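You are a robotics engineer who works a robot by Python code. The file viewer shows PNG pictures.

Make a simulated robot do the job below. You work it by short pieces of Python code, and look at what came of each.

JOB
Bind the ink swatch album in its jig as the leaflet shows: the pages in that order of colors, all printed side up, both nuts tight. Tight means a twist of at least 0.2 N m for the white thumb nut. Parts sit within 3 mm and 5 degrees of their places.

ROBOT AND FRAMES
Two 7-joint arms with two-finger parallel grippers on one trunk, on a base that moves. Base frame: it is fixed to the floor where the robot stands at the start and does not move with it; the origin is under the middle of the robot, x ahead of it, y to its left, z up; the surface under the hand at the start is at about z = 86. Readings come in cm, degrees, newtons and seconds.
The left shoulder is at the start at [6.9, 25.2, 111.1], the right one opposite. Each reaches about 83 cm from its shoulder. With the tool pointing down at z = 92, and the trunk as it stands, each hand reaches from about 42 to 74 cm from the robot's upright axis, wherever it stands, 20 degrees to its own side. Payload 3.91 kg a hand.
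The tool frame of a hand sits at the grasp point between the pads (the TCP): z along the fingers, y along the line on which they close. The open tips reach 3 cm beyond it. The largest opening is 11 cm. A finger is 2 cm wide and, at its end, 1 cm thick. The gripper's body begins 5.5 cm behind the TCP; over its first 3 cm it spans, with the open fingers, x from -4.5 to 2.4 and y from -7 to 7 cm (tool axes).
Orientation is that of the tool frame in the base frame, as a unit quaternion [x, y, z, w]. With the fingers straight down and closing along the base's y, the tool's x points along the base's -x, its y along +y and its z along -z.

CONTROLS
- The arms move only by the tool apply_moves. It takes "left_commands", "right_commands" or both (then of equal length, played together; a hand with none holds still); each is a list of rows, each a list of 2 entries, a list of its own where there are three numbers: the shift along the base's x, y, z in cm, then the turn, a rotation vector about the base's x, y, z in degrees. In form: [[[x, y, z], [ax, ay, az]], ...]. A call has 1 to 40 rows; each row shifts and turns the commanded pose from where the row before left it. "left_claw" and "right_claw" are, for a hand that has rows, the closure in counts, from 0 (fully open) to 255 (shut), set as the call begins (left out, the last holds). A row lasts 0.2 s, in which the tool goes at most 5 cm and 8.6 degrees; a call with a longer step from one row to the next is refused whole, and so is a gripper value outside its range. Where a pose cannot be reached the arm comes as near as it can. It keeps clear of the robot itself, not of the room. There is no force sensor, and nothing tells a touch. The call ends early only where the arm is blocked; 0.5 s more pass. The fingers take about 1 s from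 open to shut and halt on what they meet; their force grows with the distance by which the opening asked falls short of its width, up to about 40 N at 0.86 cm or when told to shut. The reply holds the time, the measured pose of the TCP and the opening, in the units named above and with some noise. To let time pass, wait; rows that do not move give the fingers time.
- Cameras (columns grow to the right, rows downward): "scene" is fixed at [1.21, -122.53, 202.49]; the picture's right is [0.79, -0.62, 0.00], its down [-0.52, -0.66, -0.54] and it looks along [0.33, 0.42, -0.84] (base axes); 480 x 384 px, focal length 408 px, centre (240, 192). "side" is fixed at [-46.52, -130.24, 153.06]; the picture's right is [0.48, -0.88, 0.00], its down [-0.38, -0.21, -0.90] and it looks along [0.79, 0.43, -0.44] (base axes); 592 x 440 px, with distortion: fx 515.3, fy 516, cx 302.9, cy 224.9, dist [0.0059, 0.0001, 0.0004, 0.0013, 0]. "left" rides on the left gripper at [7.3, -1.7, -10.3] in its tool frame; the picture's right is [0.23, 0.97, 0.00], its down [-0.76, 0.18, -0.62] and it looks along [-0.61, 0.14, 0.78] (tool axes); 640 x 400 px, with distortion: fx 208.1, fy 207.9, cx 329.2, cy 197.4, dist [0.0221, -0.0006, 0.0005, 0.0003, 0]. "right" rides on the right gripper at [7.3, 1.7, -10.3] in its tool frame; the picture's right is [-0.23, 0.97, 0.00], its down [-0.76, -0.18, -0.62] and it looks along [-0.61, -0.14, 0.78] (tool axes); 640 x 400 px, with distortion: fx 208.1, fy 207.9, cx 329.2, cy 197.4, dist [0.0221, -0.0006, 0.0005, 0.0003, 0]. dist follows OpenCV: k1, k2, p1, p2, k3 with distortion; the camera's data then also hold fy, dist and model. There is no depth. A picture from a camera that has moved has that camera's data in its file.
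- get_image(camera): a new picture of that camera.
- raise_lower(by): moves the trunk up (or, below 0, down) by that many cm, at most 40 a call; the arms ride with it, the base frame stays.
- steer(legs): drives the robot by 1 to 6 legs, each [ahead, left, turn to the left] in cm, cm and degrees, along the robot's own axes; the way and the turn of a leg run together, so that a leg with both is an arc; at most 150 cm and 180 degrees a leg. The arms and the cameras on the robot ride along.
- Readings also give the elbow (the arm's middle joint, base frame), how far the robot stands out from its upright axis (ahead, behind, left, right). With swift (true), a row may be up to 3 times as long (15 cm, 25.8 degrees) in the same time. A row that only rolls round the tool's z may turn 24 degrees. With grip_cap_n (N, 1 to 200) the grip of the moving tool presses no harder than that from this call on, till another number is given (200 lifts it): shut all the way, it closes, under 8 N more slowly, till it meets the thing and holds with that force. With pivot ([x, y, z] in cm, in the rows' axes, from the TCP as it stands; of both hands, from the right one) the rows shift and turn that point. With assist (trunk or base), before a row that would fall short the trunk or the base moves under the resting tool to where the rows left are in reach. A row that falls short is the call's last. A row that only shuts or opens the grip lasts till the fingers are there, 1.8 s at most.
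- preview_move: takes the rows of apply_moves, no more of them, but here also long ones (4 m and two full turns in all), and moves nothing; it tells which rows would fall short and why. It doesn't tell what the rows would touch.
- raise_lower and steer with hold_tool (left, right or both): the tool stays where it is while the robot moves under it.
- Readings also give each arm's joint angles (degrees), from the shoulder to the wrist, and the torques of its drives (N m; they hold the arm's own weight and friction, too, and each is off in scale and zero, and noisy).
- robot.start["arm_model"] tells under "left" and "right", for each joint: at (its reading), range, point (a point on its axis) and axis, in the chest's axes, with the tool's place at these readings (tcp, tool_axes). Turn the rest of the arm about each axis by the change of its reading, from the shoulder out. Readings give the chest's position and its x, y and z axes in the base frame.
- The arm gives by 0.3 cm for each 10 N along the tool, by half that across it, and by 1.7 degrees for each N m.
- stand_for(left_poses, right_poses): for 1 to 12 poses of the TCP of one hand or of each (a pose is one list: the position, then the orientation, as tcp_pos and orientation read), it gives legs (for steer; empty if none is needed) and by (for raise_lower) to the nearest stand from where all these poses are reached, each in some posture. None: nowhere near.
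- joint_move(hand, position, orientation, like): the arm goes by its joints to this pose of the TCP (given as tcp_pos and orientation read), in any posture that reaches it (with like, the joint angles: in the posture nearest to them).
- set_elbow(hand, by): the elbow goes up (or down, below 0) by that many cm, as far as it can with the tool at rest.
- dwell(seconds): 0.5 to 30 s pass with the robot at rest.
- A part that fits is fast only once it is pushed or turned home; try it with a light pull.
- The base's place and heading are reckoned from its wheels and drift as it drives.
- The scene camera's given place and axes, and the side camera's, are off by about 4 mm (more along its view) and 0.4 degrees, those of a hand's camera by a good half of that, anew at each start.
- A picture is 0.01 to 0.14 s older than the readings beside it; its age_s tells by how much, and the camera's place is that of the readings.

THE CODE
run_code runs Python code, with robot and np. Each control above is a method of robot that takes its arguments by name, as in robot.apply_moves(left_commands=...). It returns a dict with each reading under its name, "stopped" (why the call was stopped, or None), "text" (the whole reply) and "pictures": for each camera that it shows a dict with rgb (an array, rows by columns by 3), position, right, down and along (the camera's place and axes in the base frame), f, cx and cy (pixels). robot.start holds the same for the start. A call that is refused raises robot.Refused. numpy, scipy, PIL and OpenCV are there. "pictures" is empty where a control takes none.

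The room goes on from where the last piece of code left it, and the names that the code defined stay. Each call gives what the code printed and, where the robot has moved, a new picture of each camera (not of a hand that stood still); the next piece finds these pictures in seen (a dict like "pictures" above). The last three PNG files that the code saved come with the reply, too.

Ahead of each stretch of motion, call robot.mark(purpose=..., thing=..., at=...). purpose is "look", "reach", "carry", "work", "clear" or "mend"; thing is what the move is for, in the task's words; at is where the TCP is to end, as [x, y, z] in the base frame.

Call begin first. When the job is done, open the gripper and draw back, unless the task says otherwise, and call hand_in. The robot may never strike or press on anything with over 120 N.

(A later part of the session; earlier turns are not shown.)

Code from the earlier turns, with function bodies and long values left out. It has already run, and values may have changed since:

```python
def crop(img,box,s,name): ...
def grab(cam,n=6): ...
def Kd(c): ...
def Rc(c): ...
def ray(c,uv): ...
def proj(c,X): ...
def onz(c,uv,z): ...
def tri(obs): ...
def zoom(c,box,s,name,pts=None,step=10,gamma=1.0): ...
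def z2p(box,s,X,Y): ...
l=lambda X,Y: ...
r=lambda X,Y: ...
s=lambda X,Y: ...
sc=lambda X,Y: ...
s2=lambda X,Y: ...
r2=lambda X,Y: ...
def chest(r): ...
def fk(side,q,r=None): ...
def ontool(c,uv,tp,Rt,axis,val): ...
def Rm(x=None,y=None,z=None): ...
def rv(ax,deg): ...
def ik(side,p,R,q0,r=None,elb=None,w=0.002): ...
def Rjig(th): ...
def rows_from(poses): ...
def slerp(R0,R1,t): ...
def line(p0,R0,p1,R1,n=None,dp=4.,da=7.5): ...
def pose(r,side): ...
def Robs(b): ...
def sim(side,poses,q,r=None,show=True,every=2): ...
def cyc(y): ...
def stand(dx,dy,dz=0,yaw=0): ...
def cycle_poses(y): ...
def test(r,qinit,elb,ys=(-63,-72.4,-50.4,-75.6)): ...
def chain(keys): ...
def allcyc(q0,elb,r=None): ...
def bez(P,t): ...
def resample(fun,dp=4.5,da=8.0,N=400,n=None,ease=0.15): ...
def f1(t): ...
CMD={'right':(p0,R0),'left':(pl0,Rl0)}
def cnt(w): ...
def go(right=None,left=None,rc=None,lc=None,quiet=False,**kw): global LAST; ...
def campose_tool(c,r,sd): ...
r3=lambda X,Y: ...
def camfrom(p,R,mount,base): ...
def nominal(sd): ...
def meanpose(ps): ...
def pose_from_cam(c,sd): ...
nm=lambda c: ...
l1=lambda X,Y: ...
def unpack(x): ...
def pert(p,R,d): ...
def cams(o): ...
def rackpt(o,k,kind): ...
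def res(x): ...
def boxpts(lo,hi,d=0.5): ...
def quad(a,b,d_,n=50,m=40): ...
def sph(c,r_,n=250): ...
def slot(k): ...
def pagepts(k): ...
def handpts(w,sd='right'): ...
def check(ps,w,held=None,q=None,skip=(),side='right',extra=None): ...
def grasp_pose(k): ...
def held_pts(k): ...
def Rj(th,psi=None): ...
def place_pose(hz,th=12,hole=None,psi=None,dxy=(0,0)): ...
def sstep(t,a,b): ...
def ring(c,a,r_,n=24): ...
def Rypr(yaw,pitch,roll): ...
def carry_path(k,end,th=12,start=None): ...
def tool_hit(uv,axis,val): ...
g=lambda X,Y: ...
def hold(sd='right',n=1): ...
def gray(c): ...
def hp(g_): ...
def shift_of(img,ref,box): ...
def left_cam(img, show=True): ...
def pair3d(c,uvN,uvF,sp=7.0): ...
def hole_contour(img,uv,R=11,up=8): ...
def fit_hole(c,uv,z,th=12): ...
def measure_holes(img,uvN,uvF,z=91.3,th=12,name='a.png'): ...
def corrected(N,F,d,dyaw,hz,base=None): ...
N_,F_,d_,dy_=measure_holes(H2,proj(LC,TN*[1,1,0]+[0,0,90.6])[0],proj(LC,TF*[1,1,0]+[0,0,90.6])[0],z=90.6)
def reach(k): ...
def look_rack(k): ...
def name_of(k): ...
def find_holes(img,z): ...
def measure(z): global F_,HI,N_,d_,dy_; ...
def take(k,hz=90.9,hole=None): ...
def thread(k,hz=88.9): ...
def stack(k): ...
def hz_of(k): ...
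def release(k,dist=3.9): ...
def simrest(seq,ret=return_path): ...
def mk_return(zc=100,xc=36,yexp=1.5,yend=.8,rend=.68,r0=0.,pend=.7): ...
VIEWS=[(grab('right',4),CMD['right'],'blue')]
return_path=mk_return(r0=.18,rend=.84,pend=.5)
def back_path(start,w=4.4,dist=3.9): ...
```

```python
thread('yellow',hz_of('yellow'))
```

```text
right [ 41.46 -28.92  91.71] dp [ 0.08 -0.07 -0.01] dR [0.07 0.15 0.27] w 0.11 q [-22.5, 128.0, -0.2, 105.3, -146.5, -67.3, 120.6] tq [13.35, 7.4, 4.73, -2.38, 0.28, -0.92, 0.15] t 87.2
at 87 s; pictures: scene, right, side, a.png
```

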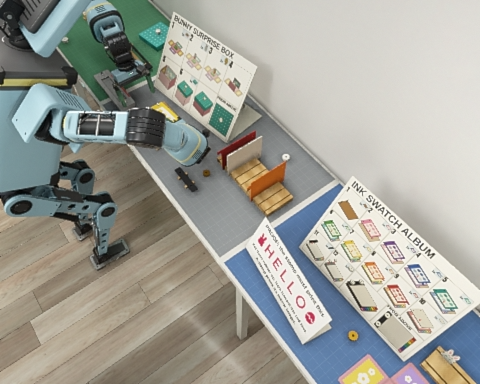

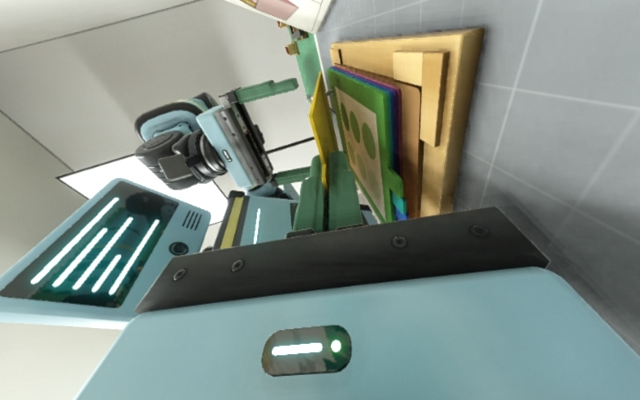

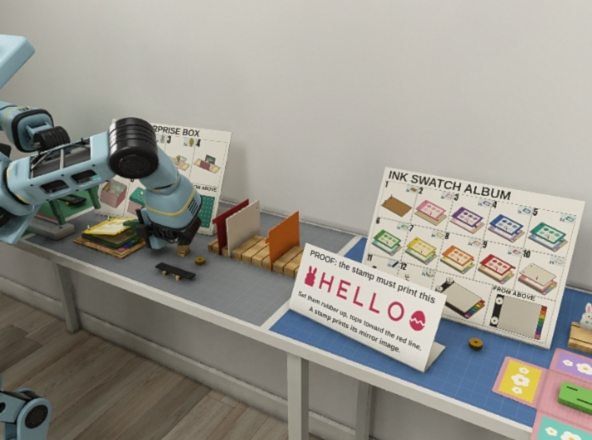

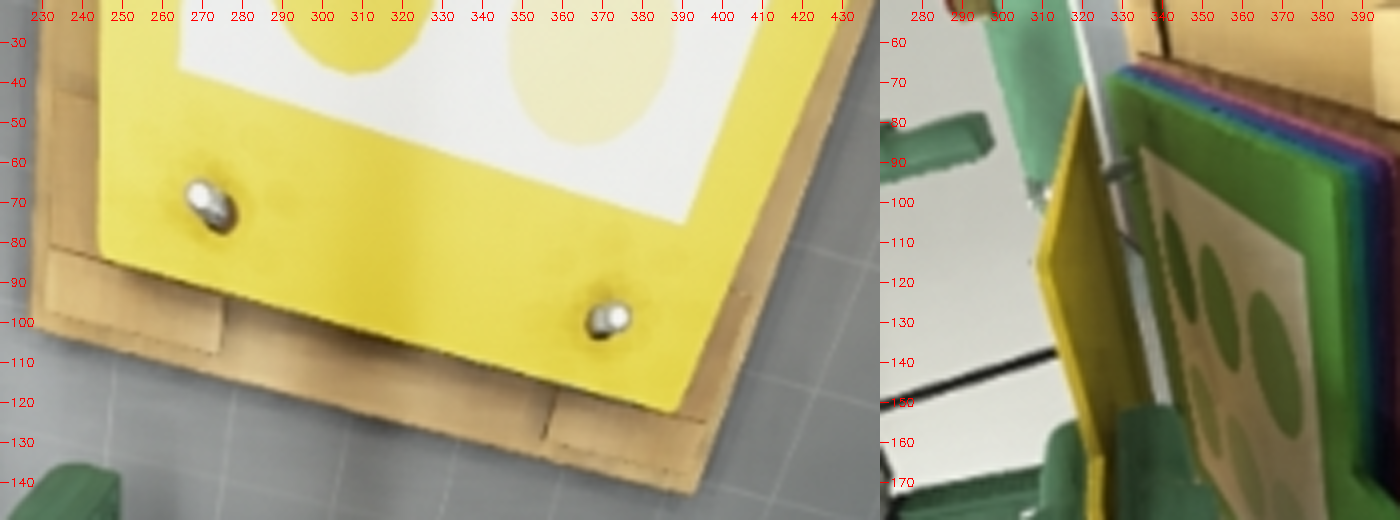

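```python
release('yellow',5.3)
```

```text
n 6 close: {('hand', 'E'): (1.0, 2), ('hand', 'jig'): (1.5, 2), ('hand', 'table'): (1.2, 0), ('hand', 'red'): (2.2, 0)}
  q end [  -6.  129.  -17.  111. -147.  -60.  122.] margin [ 44.  18. 130.  33.  17.  48.  50.] step 6.0 ikerr 0.00
right [ 40.18 -33.66  92.26] dp [ 0.17 -0.06 -0.12] dR [-0.15  0.09  0.14] w 2.84 q [-6.5, 129.0, -16.8, 110.6, -147.0, -59.7, 122.1] tq [12.0, 10.02, 4.12, -2.29, 0.29, -0.74, 0.23] t 89.3
at 89 s; pictures: scene, right, side, a.png
```

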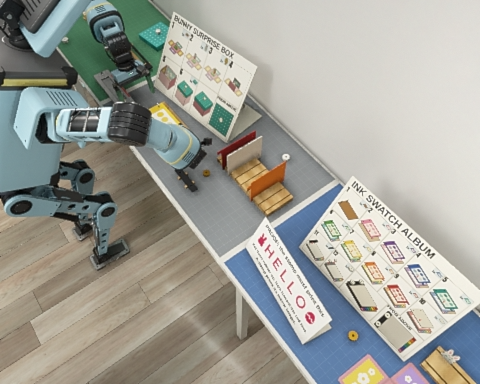

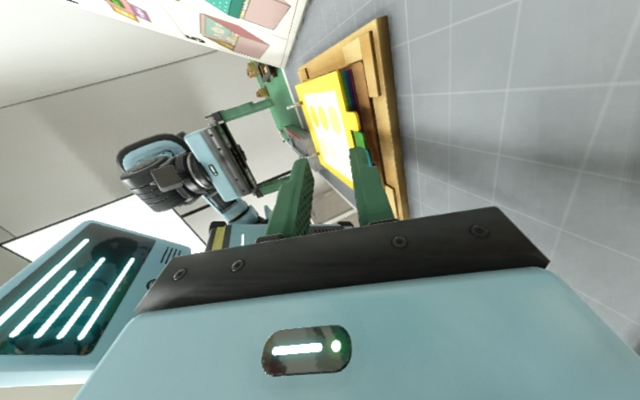

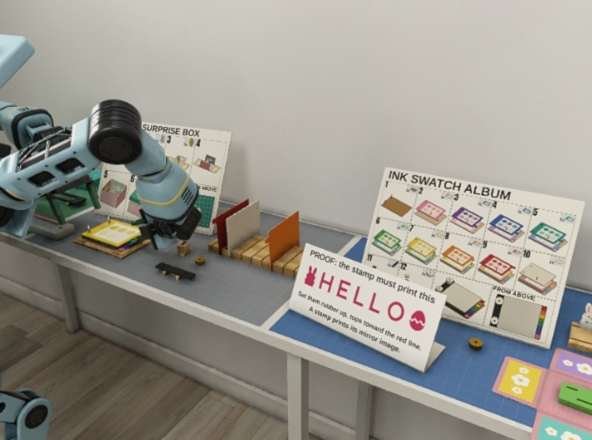

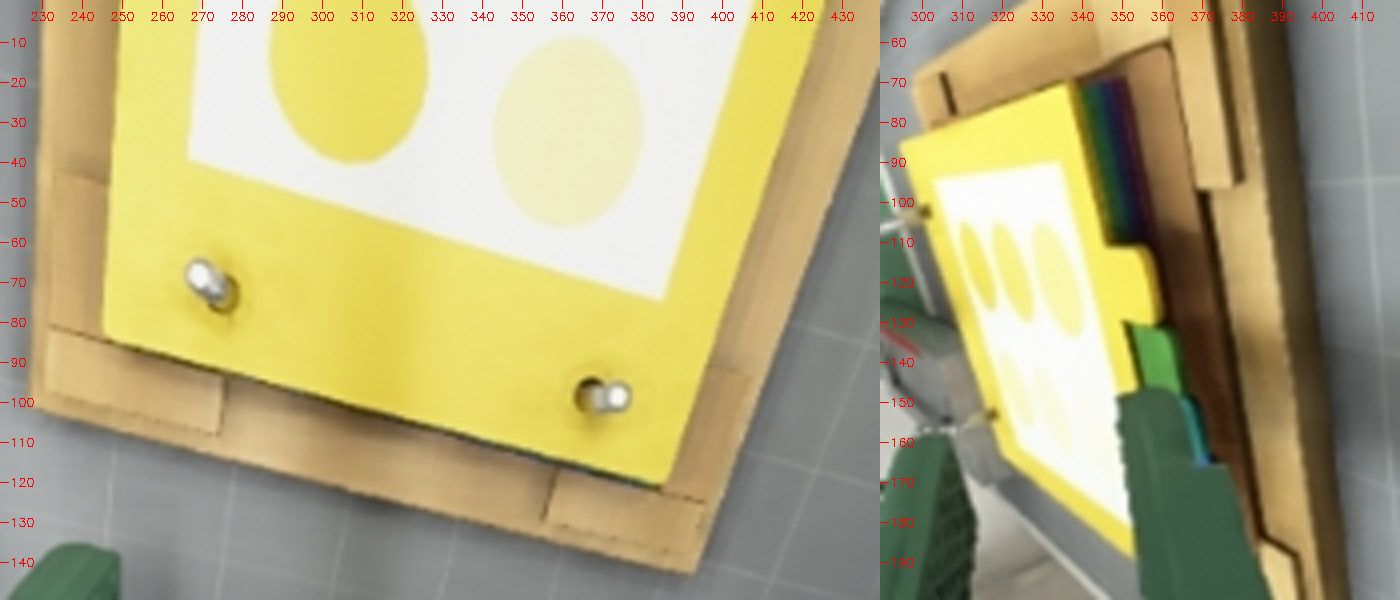

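```python
reach('orange'); VIEWS.append((grab('right',4),CMD['right'],'orange'))
```

```text
n 23 close: {('hand', 'E'): (1.2, 0), ('hand', 'jig'): (2.2, 0), ('hand', 'red'): (2.0, 3), ('hand', 'table'): (1.8, 21)}
  q end [ 45. 100. -64.  84. -97. -49.  19.] margin [60. 17. 70. 25. 17. 41. 50.] step 10.0 ikerr 0.00
right [ 46.27 -69.5   92.85] dp [ 0.21 -0.02 -0.15] dR [-0.08  0.16  0.27] w 1.81 q [47.7, 99.2, -66.2, 83.8, -98.3, -48.0, 18.8] tq [6.76, 17.84, 6.64, -2.95, 0.13, -0.96, 0.18] t 94.3
at 94 s; pictures: scene, right, side, a.png
```

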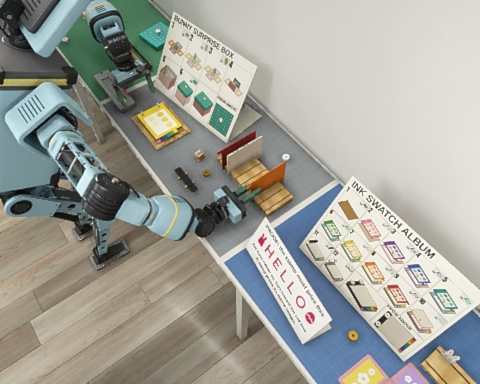

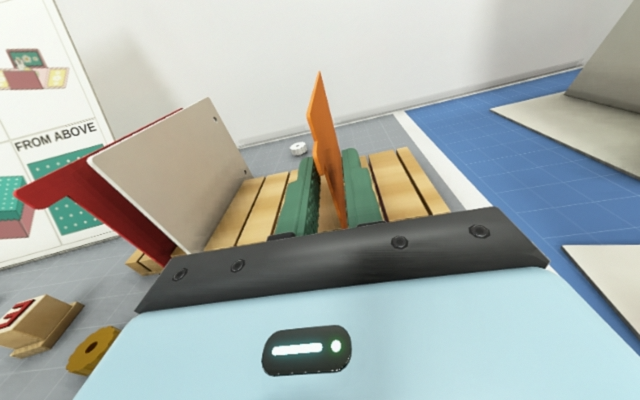

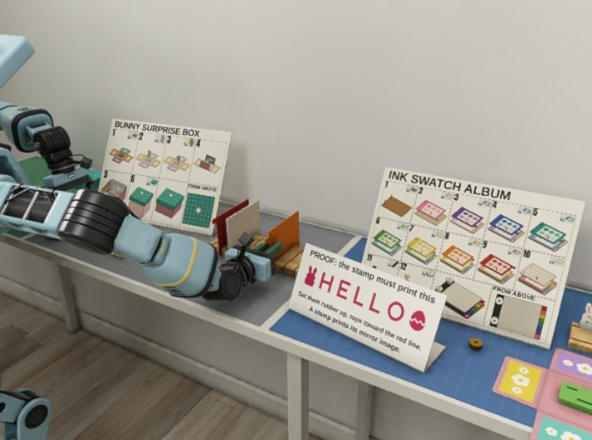

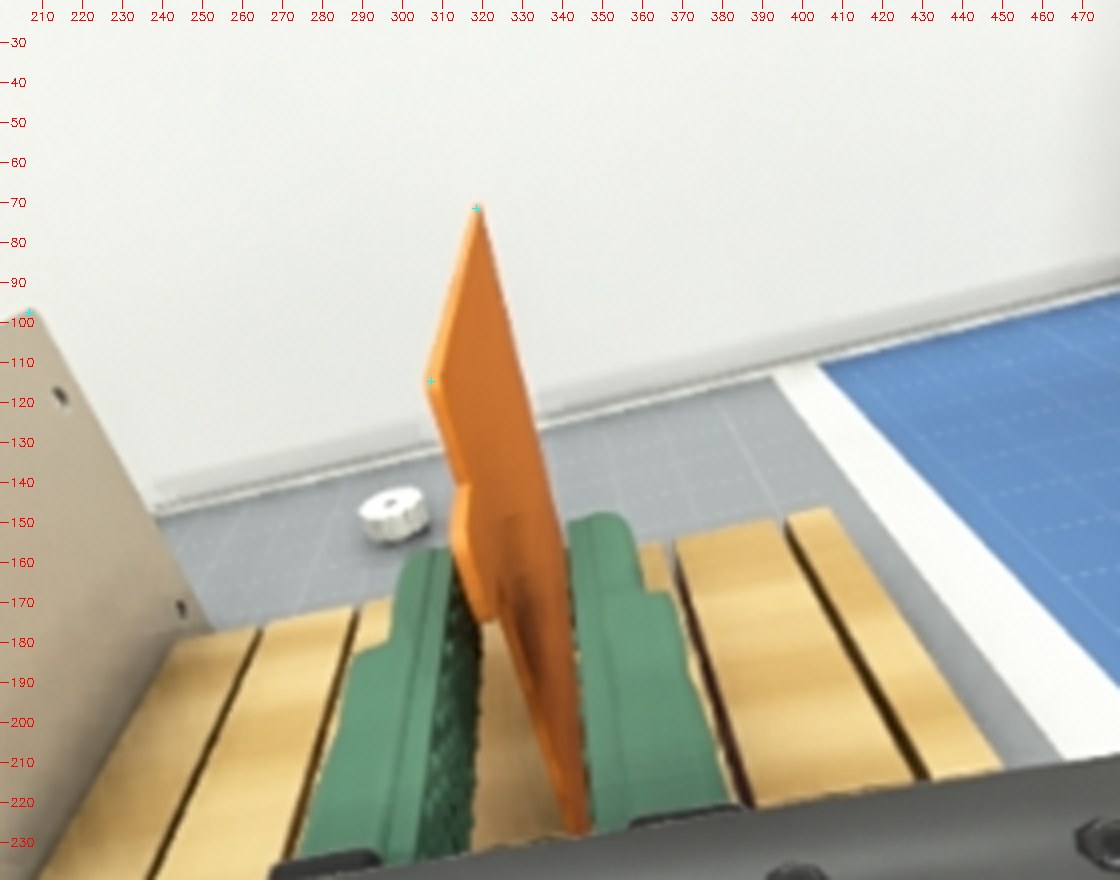

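```python
HOLE=np.array([-0.86,0.04,13.44]); take('orange')
```

```text
n 24 close: {('hand', 'red'): (2.1, 23), ('held', 'posts'): (0.3, 24), ('hand', 'E'): (2.2, 24)}
  q end [ -18.  132.   -6.  107. -142.  -70.  119.] margin [48. 15. 80. 35. 20. 37. 48.] step 9.0 ikerr 0.00
right [ 46.27 -69.55  92.85] dp [ 0.21 -0.07 -0.15] dR [-0.08  0.16 -0.06] w 0.13 q [47.7, 99.2, -66.2, 83.7, -98.3, -48.0, 18.8] tq [6.68, 17.01, 6.26, -2.88, -0.08, -1.08, 0.2] t 94.9
right [ 41.43 -28.9   93.65] dp [ 0.02 -0.01 -0.08] dR [ 0.07 -0.03  0.04] w 0.09 q [-18.4, 127.4, -1.6, 106.6, -147.5, -67.3, 123.1] tq [13.92, 6.84, 4.78, -2.22, 0.4, -0.83, 0.13] t 100.1
left shifts [([0.78, 0.27], 0.98), ([0.22, 0.04], 0.98), ([0.38, -0.21], 0.98), ([1.09, 0.47], 0.99), ([0.85, -0.1], 0.98)] d [ 0.051  0.013  0.058 -0.048  0.023  0.005]
holes [ 37.243 -15.674  90.807] [ 44.242 -15.788  90.807] dia [0.577 0.595] [0.6   0.597]
needed shift [ 0.056 -0.009 -0.469] yaw -0.19
hole mid in tool [-0.916  0.129 13.467]
at 100 s; pictures: scene, right, side, a.png
```

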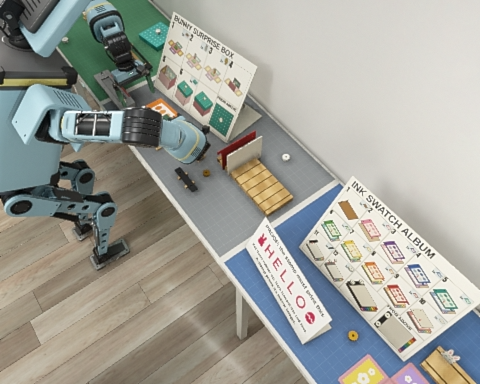

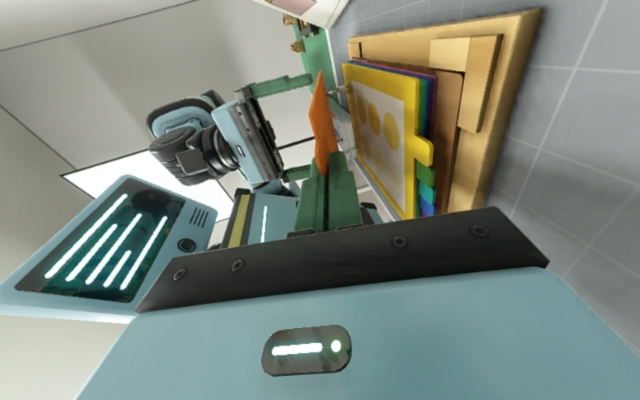

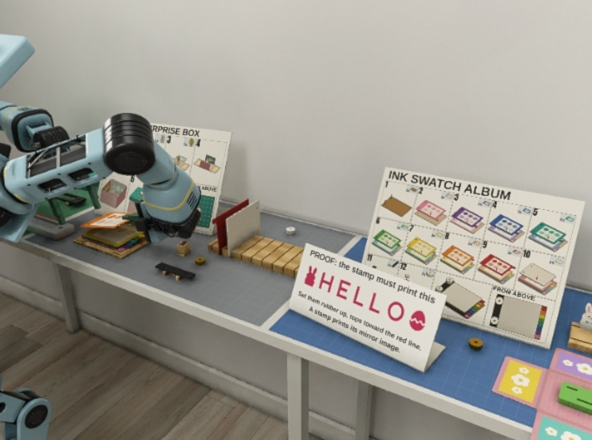

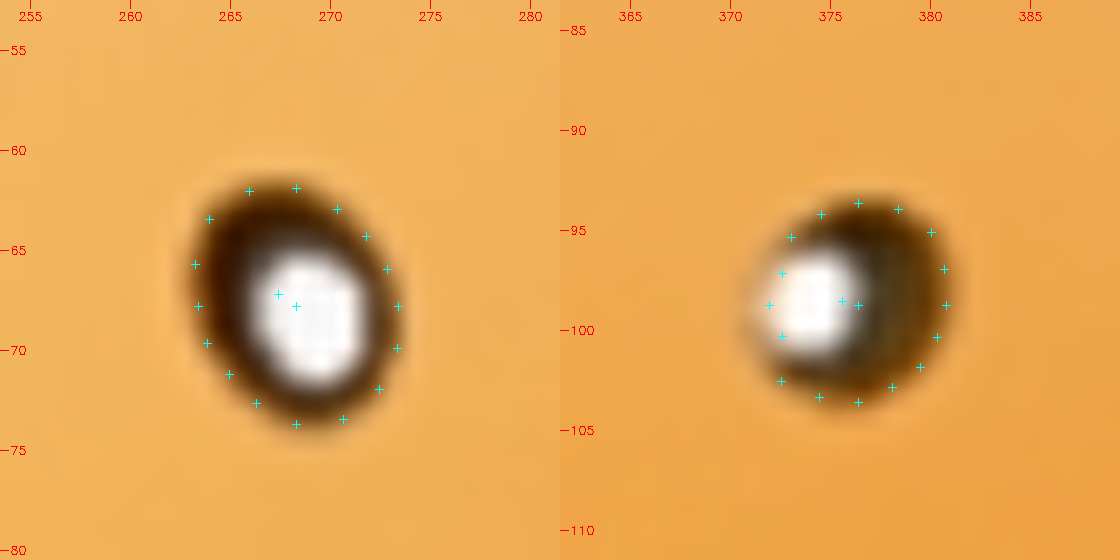

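```python
thread('orange',hz_of('orange'))
```

```text
right [ 41.46 -28.99  91.92] dp [ 0.02 -0.09 -0.11] dR [ 0.14 -0.18  0.34] w 0.09 q [-22.6, 126.7, 1.0, 105.0, -147.9, -66.8, 121.9] tq [13.67, 7.39, 5.19, -2.21, 0.42, -0.81, 0.17] t 101.4
at 101 s; pictures: scene, right, side, a.png
```

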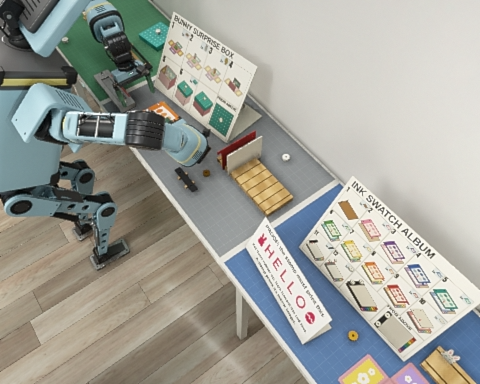

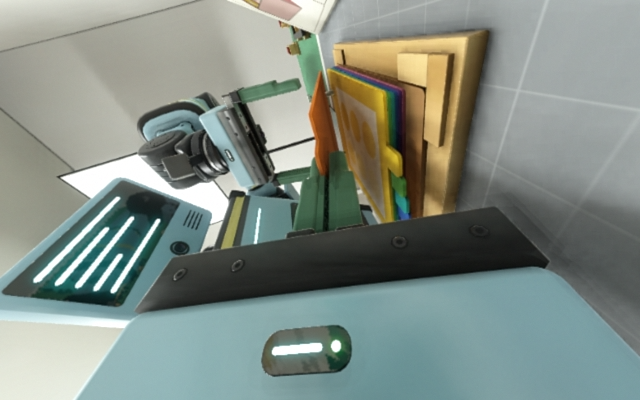

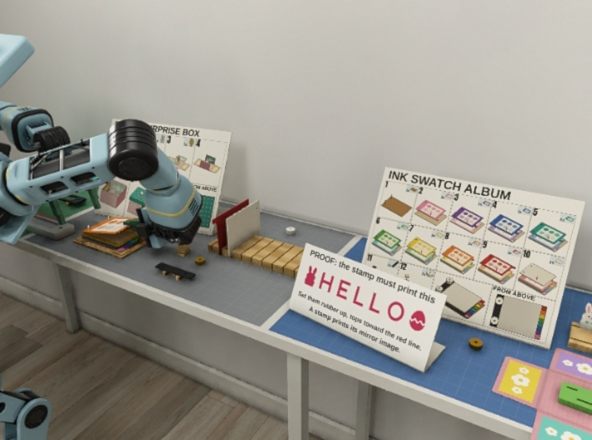

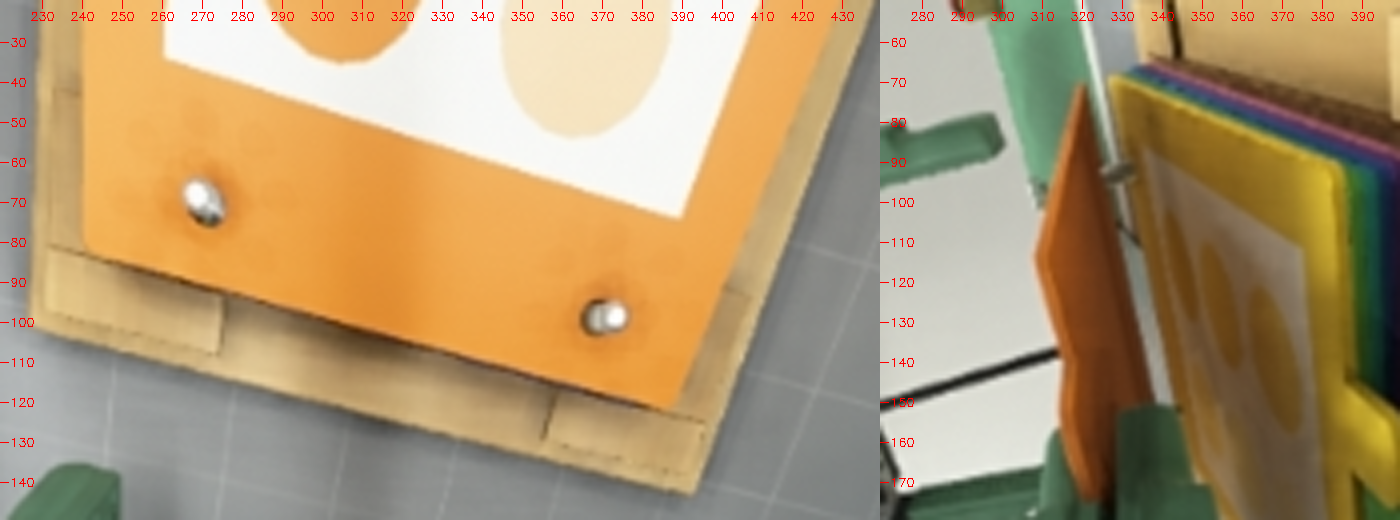

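```python
release('orange',4.1)
rp=return_path(CMD['right'],'red'); qs=check(rp,1.8,skip=['red']); qs=check(rp[:-4],1.8)
```

```text
n 5 close: {('hand', 'E'): (1.0, 2), ('hand', 'jig'): (1.8, 2), ('hand', 'table'): (1.5, 0), ('hand', 'red'): (2.1, 0)}
  q end [  -6.  128.  -15.  112. -147.  -57.  123.] margin [ 44.  19. 132.  32.  16.  49.  49.] step 6.0 ikerr 0.00
right [ 40.56 -32.4   92.43] dp [ 0.11  0.06 -0.16] dR [-0.24  0.17  0.08] w 2.81 q [-7.3, 130.4, -15.4, 111.7, -144.9, -58.5, 121.4] tq [11.83, 9.66, 4.01, -2.71, 0.16, -0.96, 0.21] t 103.1
n 23 close: {('hand', 'E'): (1.6, 0), ('hand', 'jig'): (2.4, 0), ('hand', 'bar'): (0.9, 19), ('hand', 'table'): (1.8, 21), ('hand', 'ynut'): (1.0, 22), ('hand', 'cover'): (0.6, 23)}
  q end [ 44. 102. -62. 116. -70. -51. -21.] margin [59. 17. 72. 18. 19. 50. 51.] step 10.0 ikerr 0.00
n 19 close: {('hand', 'E'): (1.6, 0), ('hand', 'jig'): (2.4, 0), ('hand', 'bar'): (0.9, 19), ('hand', 'table'): (2.3, 19), ('hand', 'red'): (2.4, 19)}
  q end [ 42. 109. -70. 122. -74. -61. -17.] margin [59. 17. 72. 18. 19. 50. 51.] step 10.0 ikerr 0.00
at 103 s; pictures: scene, right, side, a.png
```

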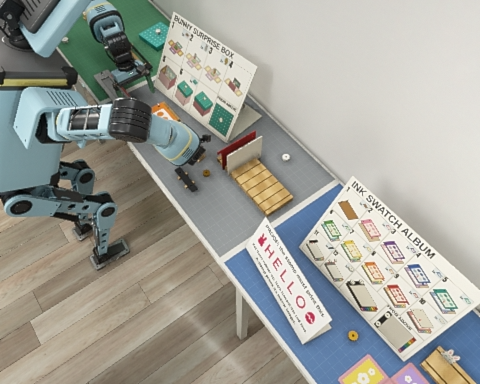

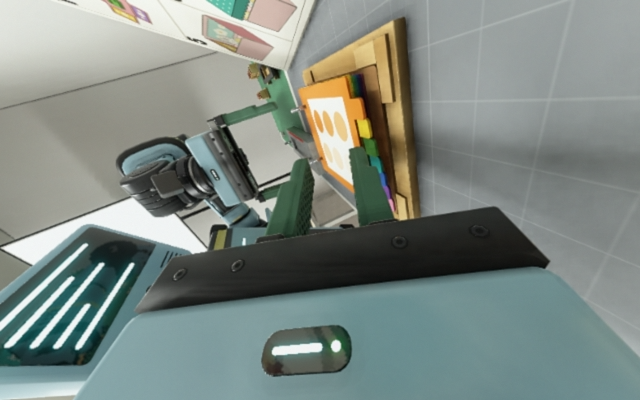

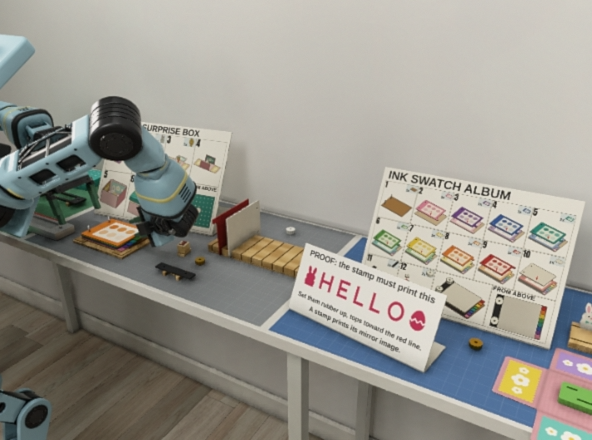

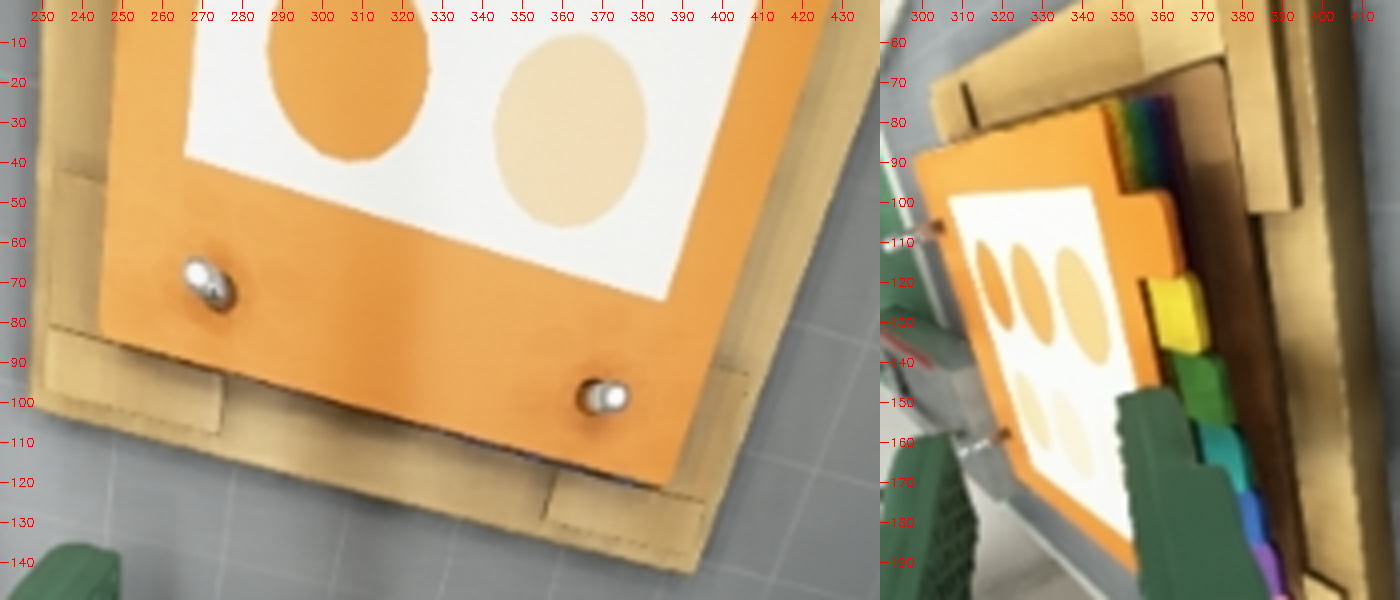

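```python
reach('red')
```

```text
n 23 close: {('hand', 'E'): (1.6, 0), ('hand', 'jig'): (2.4, 0), ('hand', 'bar'): (0.9, 19), ('hand', 'table'): (1.8, 21), ('hand', 'ynut'): (1.0, 22), ('hand', 'cover'): (0.6, 23)}
  q end [ 44. 102. -62. 116. -70. -51. -21.] margin [59. 17. 72. 18. 19. 50. 51.] step 10.0 ikerr 0.00
right [ 46.55 -53.66  92.96] dp [ 0.17 -0.1  -0.04] dR [-0.08  0.16  0.1 ] w 1.79 q [50.3, 101.4, -66.7, 115.6, -70.5, -49.0, -21.1] tq [6.87, 14.75, 6.62, -0.64, -0.38, -0.89, 0.13] t 108.2
at 108 s; pictures: scene, right, side, a.png
```

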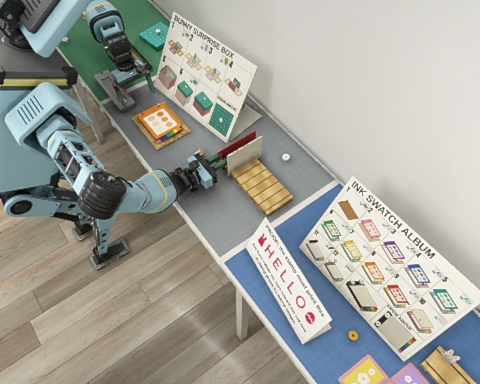

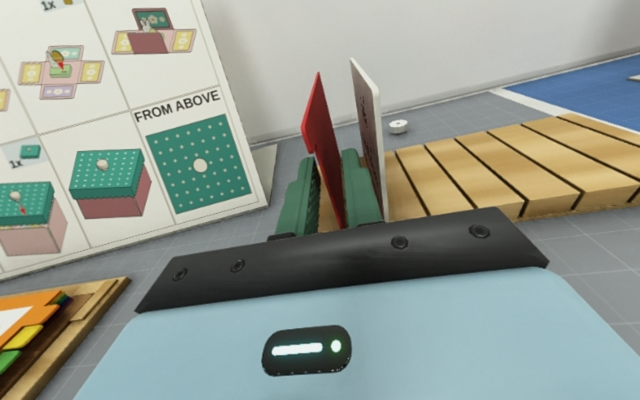

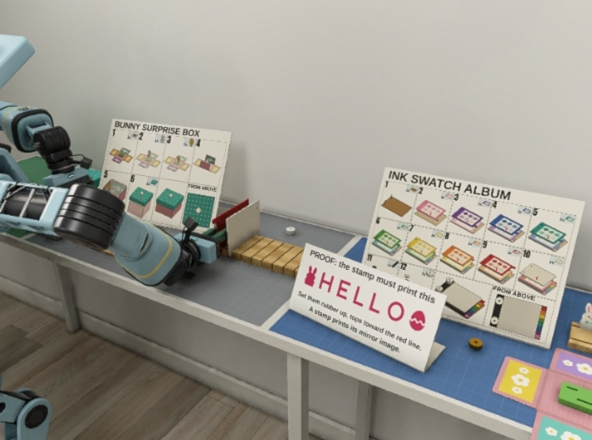

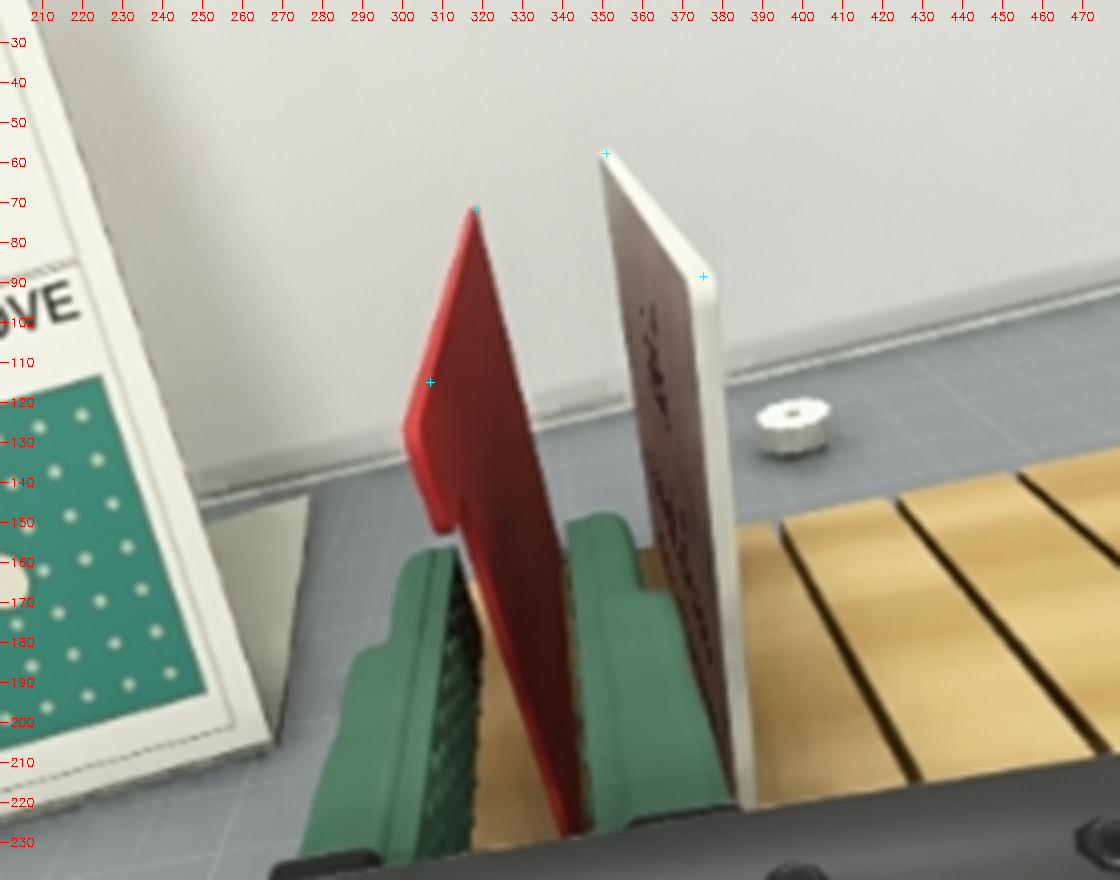

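```python
VIEWS.append((grab('right',4),CMD['right'],'red')); HOLE=np.array([-0.86,0.05,13.43]); take('red')
```

```text
n 24 close: {('hand', 'bar'): (1.6, 0), ('hand', 'ynut'): (1.0, 0), ('hand', 'cover'): (1.3, 0), ('held', 'posts'): (0.3, 24), ('hand', 'E'): (2.2, 24)}
  q end [ -18.  130.   -4.  107. -144.  -69.  121.] margin [48. 17. 80. 14. 19. 41. 47.] step 14.0 ikerr 0.00
right [ 46.56 -53.66  92.97] dp [ 0.18 -0.1  -0.03] dR [-0.08  0.16  0.1 ] w 0.1 q [50.3, 101.4, -66.7, 115.6, -70.4, -49.0, -21.1] tq [6.42, 14.19, 6.6, -0.4, -0.43, -1.08, 0.21] t 108.7
right [ 41.59 -28.95  93.69] dp [ 0.18 -0.07 -0.05] dR [0.23 0.15 0.19] w 0.1 q [-18.0, 127.0, -1.1, 106.7, -147.9, -67.0, 124.0] tq [13.03, 7.04, 4.91, -2.06, 0.4, -0.8, 0.16] t 114.0
left shifts [([0.84, 0.21], 0.98), ([0.22, -0.04], 0.98), ([0.37, -0.33], 0.98), ([1.07, 0.44], 0.99), ([0.87, -0.14], 0.98)] d [ 0.057  0.014  0.065 -0.035  0.044 -0.005]
holes [ 37.363 -15.664  90.982] [ 44.362 -15.793  90.982] dia [0.602 0.596] [0.595 0.607]
needed shift [-0.064 -0.011 -0.643] yaw -0.06
hole mid in tool [-0.796 -0.033 13.425]
at 114 s; pictures: scene, right, side, a.png
```

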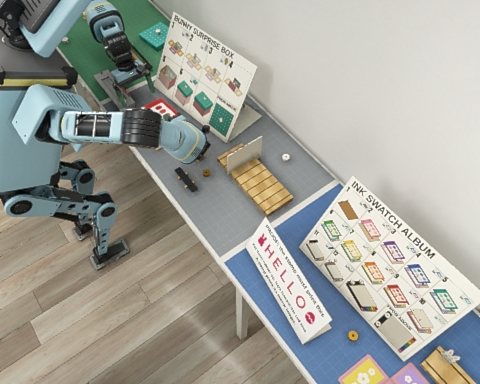

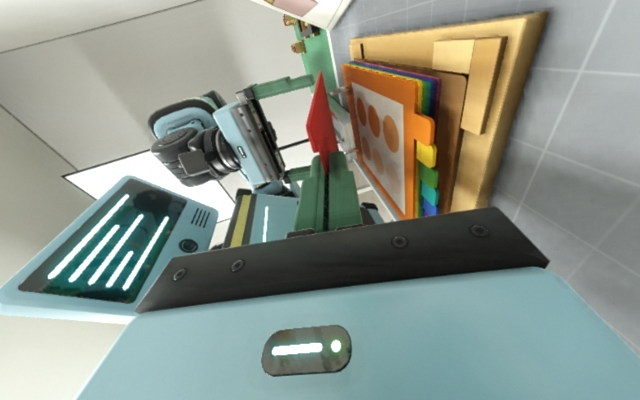

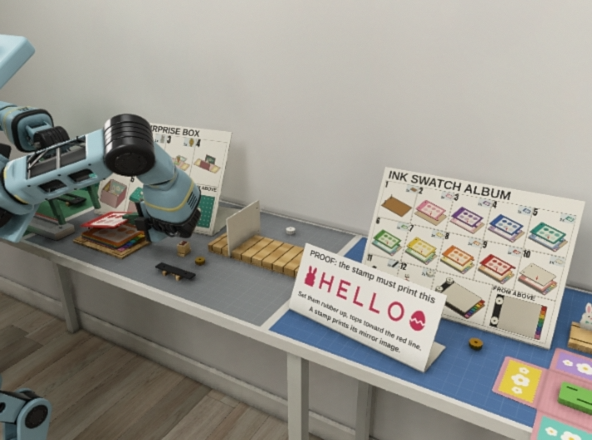

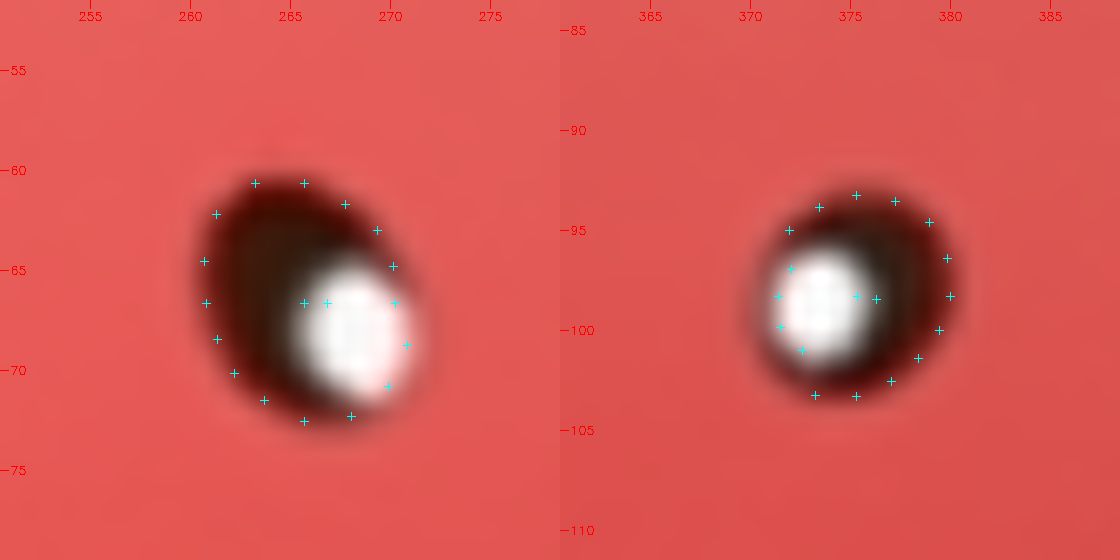

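```python
d_[0]+=0.03; thread('red',hz_of('red'))
```

```text
right [ 41.53 -28.96  91.88] dp [ 0.17 -0.07 -0.18] dR [0.23 0.06 0.15] w 0.1 q [-21.9, 126.8, 0.5, 105.2, -147.6, -67.0, 122.1] tq [13.68, 7.49, 4.73, -2.77, 0.37, -0.89, 0.21] t 115.4
at 115 s; pictures: scene, right, side, a.png
```

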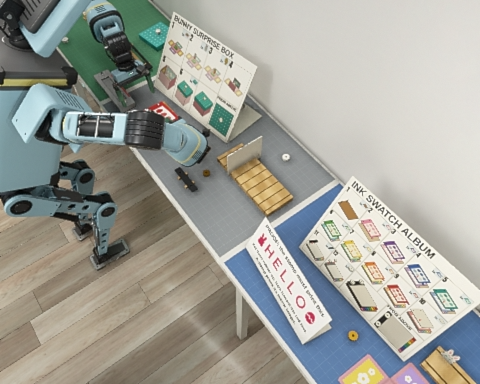

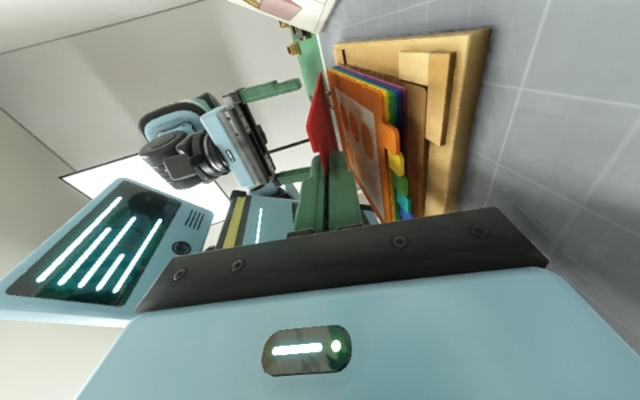

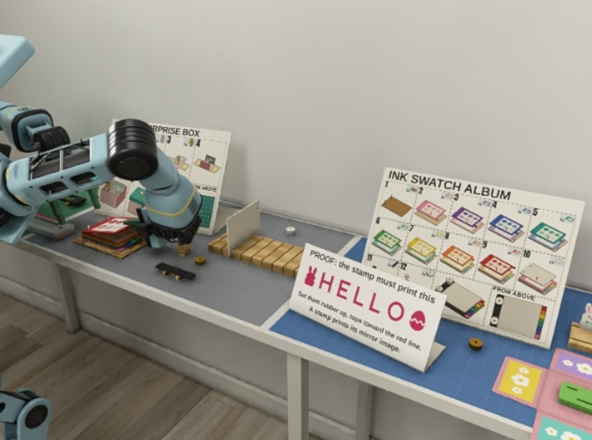

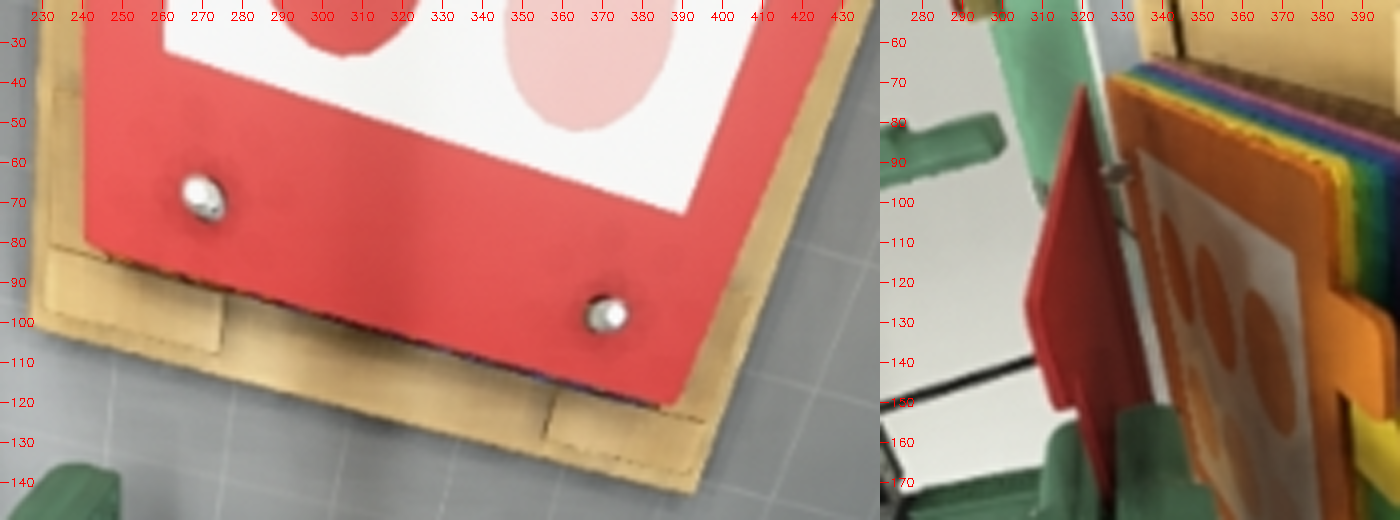

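```python
release('red',4.1)
rp=return_path(CMD['right'],'cover'); qs=check(rp,1.8,skip=['cover']); qs=check(rp[:-4],1.8)
```

```text
n 5 close: {('hand', 'E'): (1.0, 2), ('hand', 'jig'): (1.8, 0), ('hand', 'table'): (1.5, 0)}
  q end [  -6.  128.  -15.  112. -147.  -57.  123.] margin [ 45.  19. 132.  32.  16.  49.  49.] step 6.0 ikerr 0.00
right [ 40.64 -32.51  92.59] dp [ 0.26 -0.06 -0.04] dR [-0.05  0.14  0.42] w 2.81 q [-6.4, 128.3, -14.4, 111.4, -147.8, -57.7, 123.9] tq [12.84, 8.93, 3.95, -2.75, 0.2, -0.68, 0.14] t 117.3
n 23 close: {('hand', 'E'): (1.6, 0), ('hand', 'jig'): (2.4, 0), ('hand', 'bar'): (0.9, 19), ('hand', 'table'): (1.8, 21), ('hand', 'ynut'): (1.0, 22)}
  q end [ 49. 102. -66. 111. -75. -49. -13.] margin [60. 18. 69. 20. 16. 50. 48.] step 10.0 ikerr 0.00
n 19 close: {('hand', 'E'): (1.6, 0), ('hand', 'jig'): (2.4, 0), ('hand', 'bar'): (0.9, 19), ('hand', 'table'): (2.3, 19)}
  q end [ 46. 109. -74. 116. -78. -58. -10.] margin [60. 18. 69. 20. 16. 50. 48.] step 10.0 ikerr 0.00
at 117 s; pictures: scene, right, side, a.png
```

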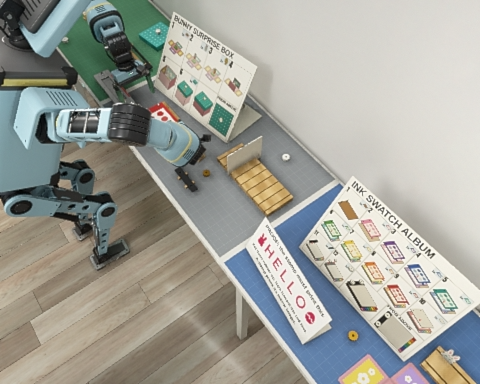

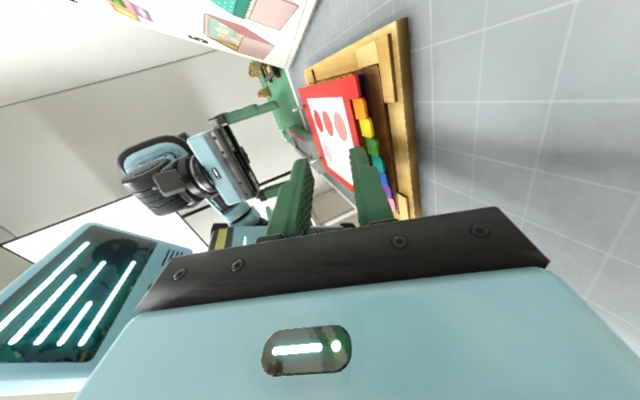

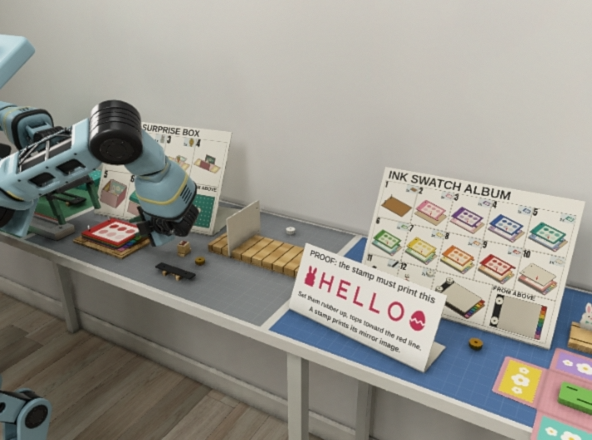

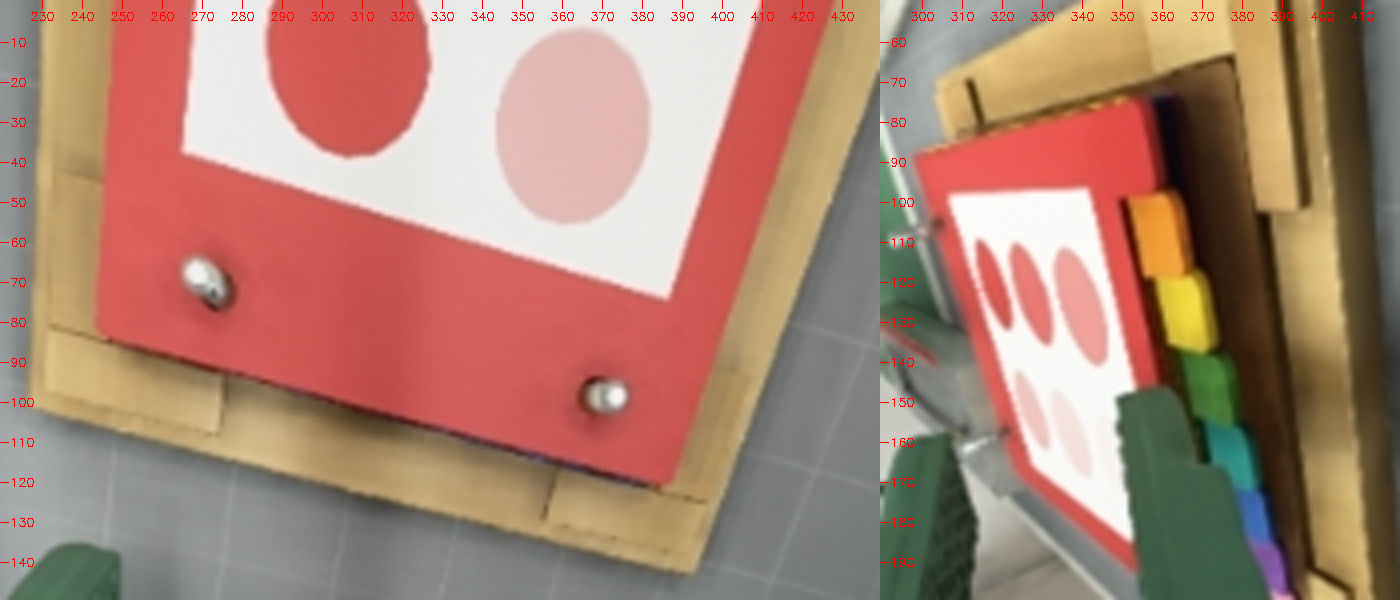

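```python
reach('cover'); VIEWS.append((grab('right',4),CMD['right'],'cover'))
```

```text
n 23 close: {('hand', 'E'): (1.6, 0), ('hand', 'jig'): (2.4, 0), ('hand', 'bar'): (0.9, 19), ('hand', 'table'): (1.8, 21), ('hand', 'ynut'): (1.0, 22)}
  q end [ 49. 102. -66. 111. -75. -49. -13.] margin [60. 18. 69. 20. 16. 50. 48.] step 10.0 ikerr 0.00
right [ 46.47 -56.78  93.05] dp [ 0.15 -0.03  0.05] dR [ 0.24  0.08 -0.06] w 1.81 q [56.2, 101.8, -72.2, 110.5, -76.0, -46.8, -13.5] tq [6.78, 14.41, 6.49, -1.05, -0.26, -0.99, 0.18] t 122.2
at 122 s; pictures: scene, right, side, a.png
```

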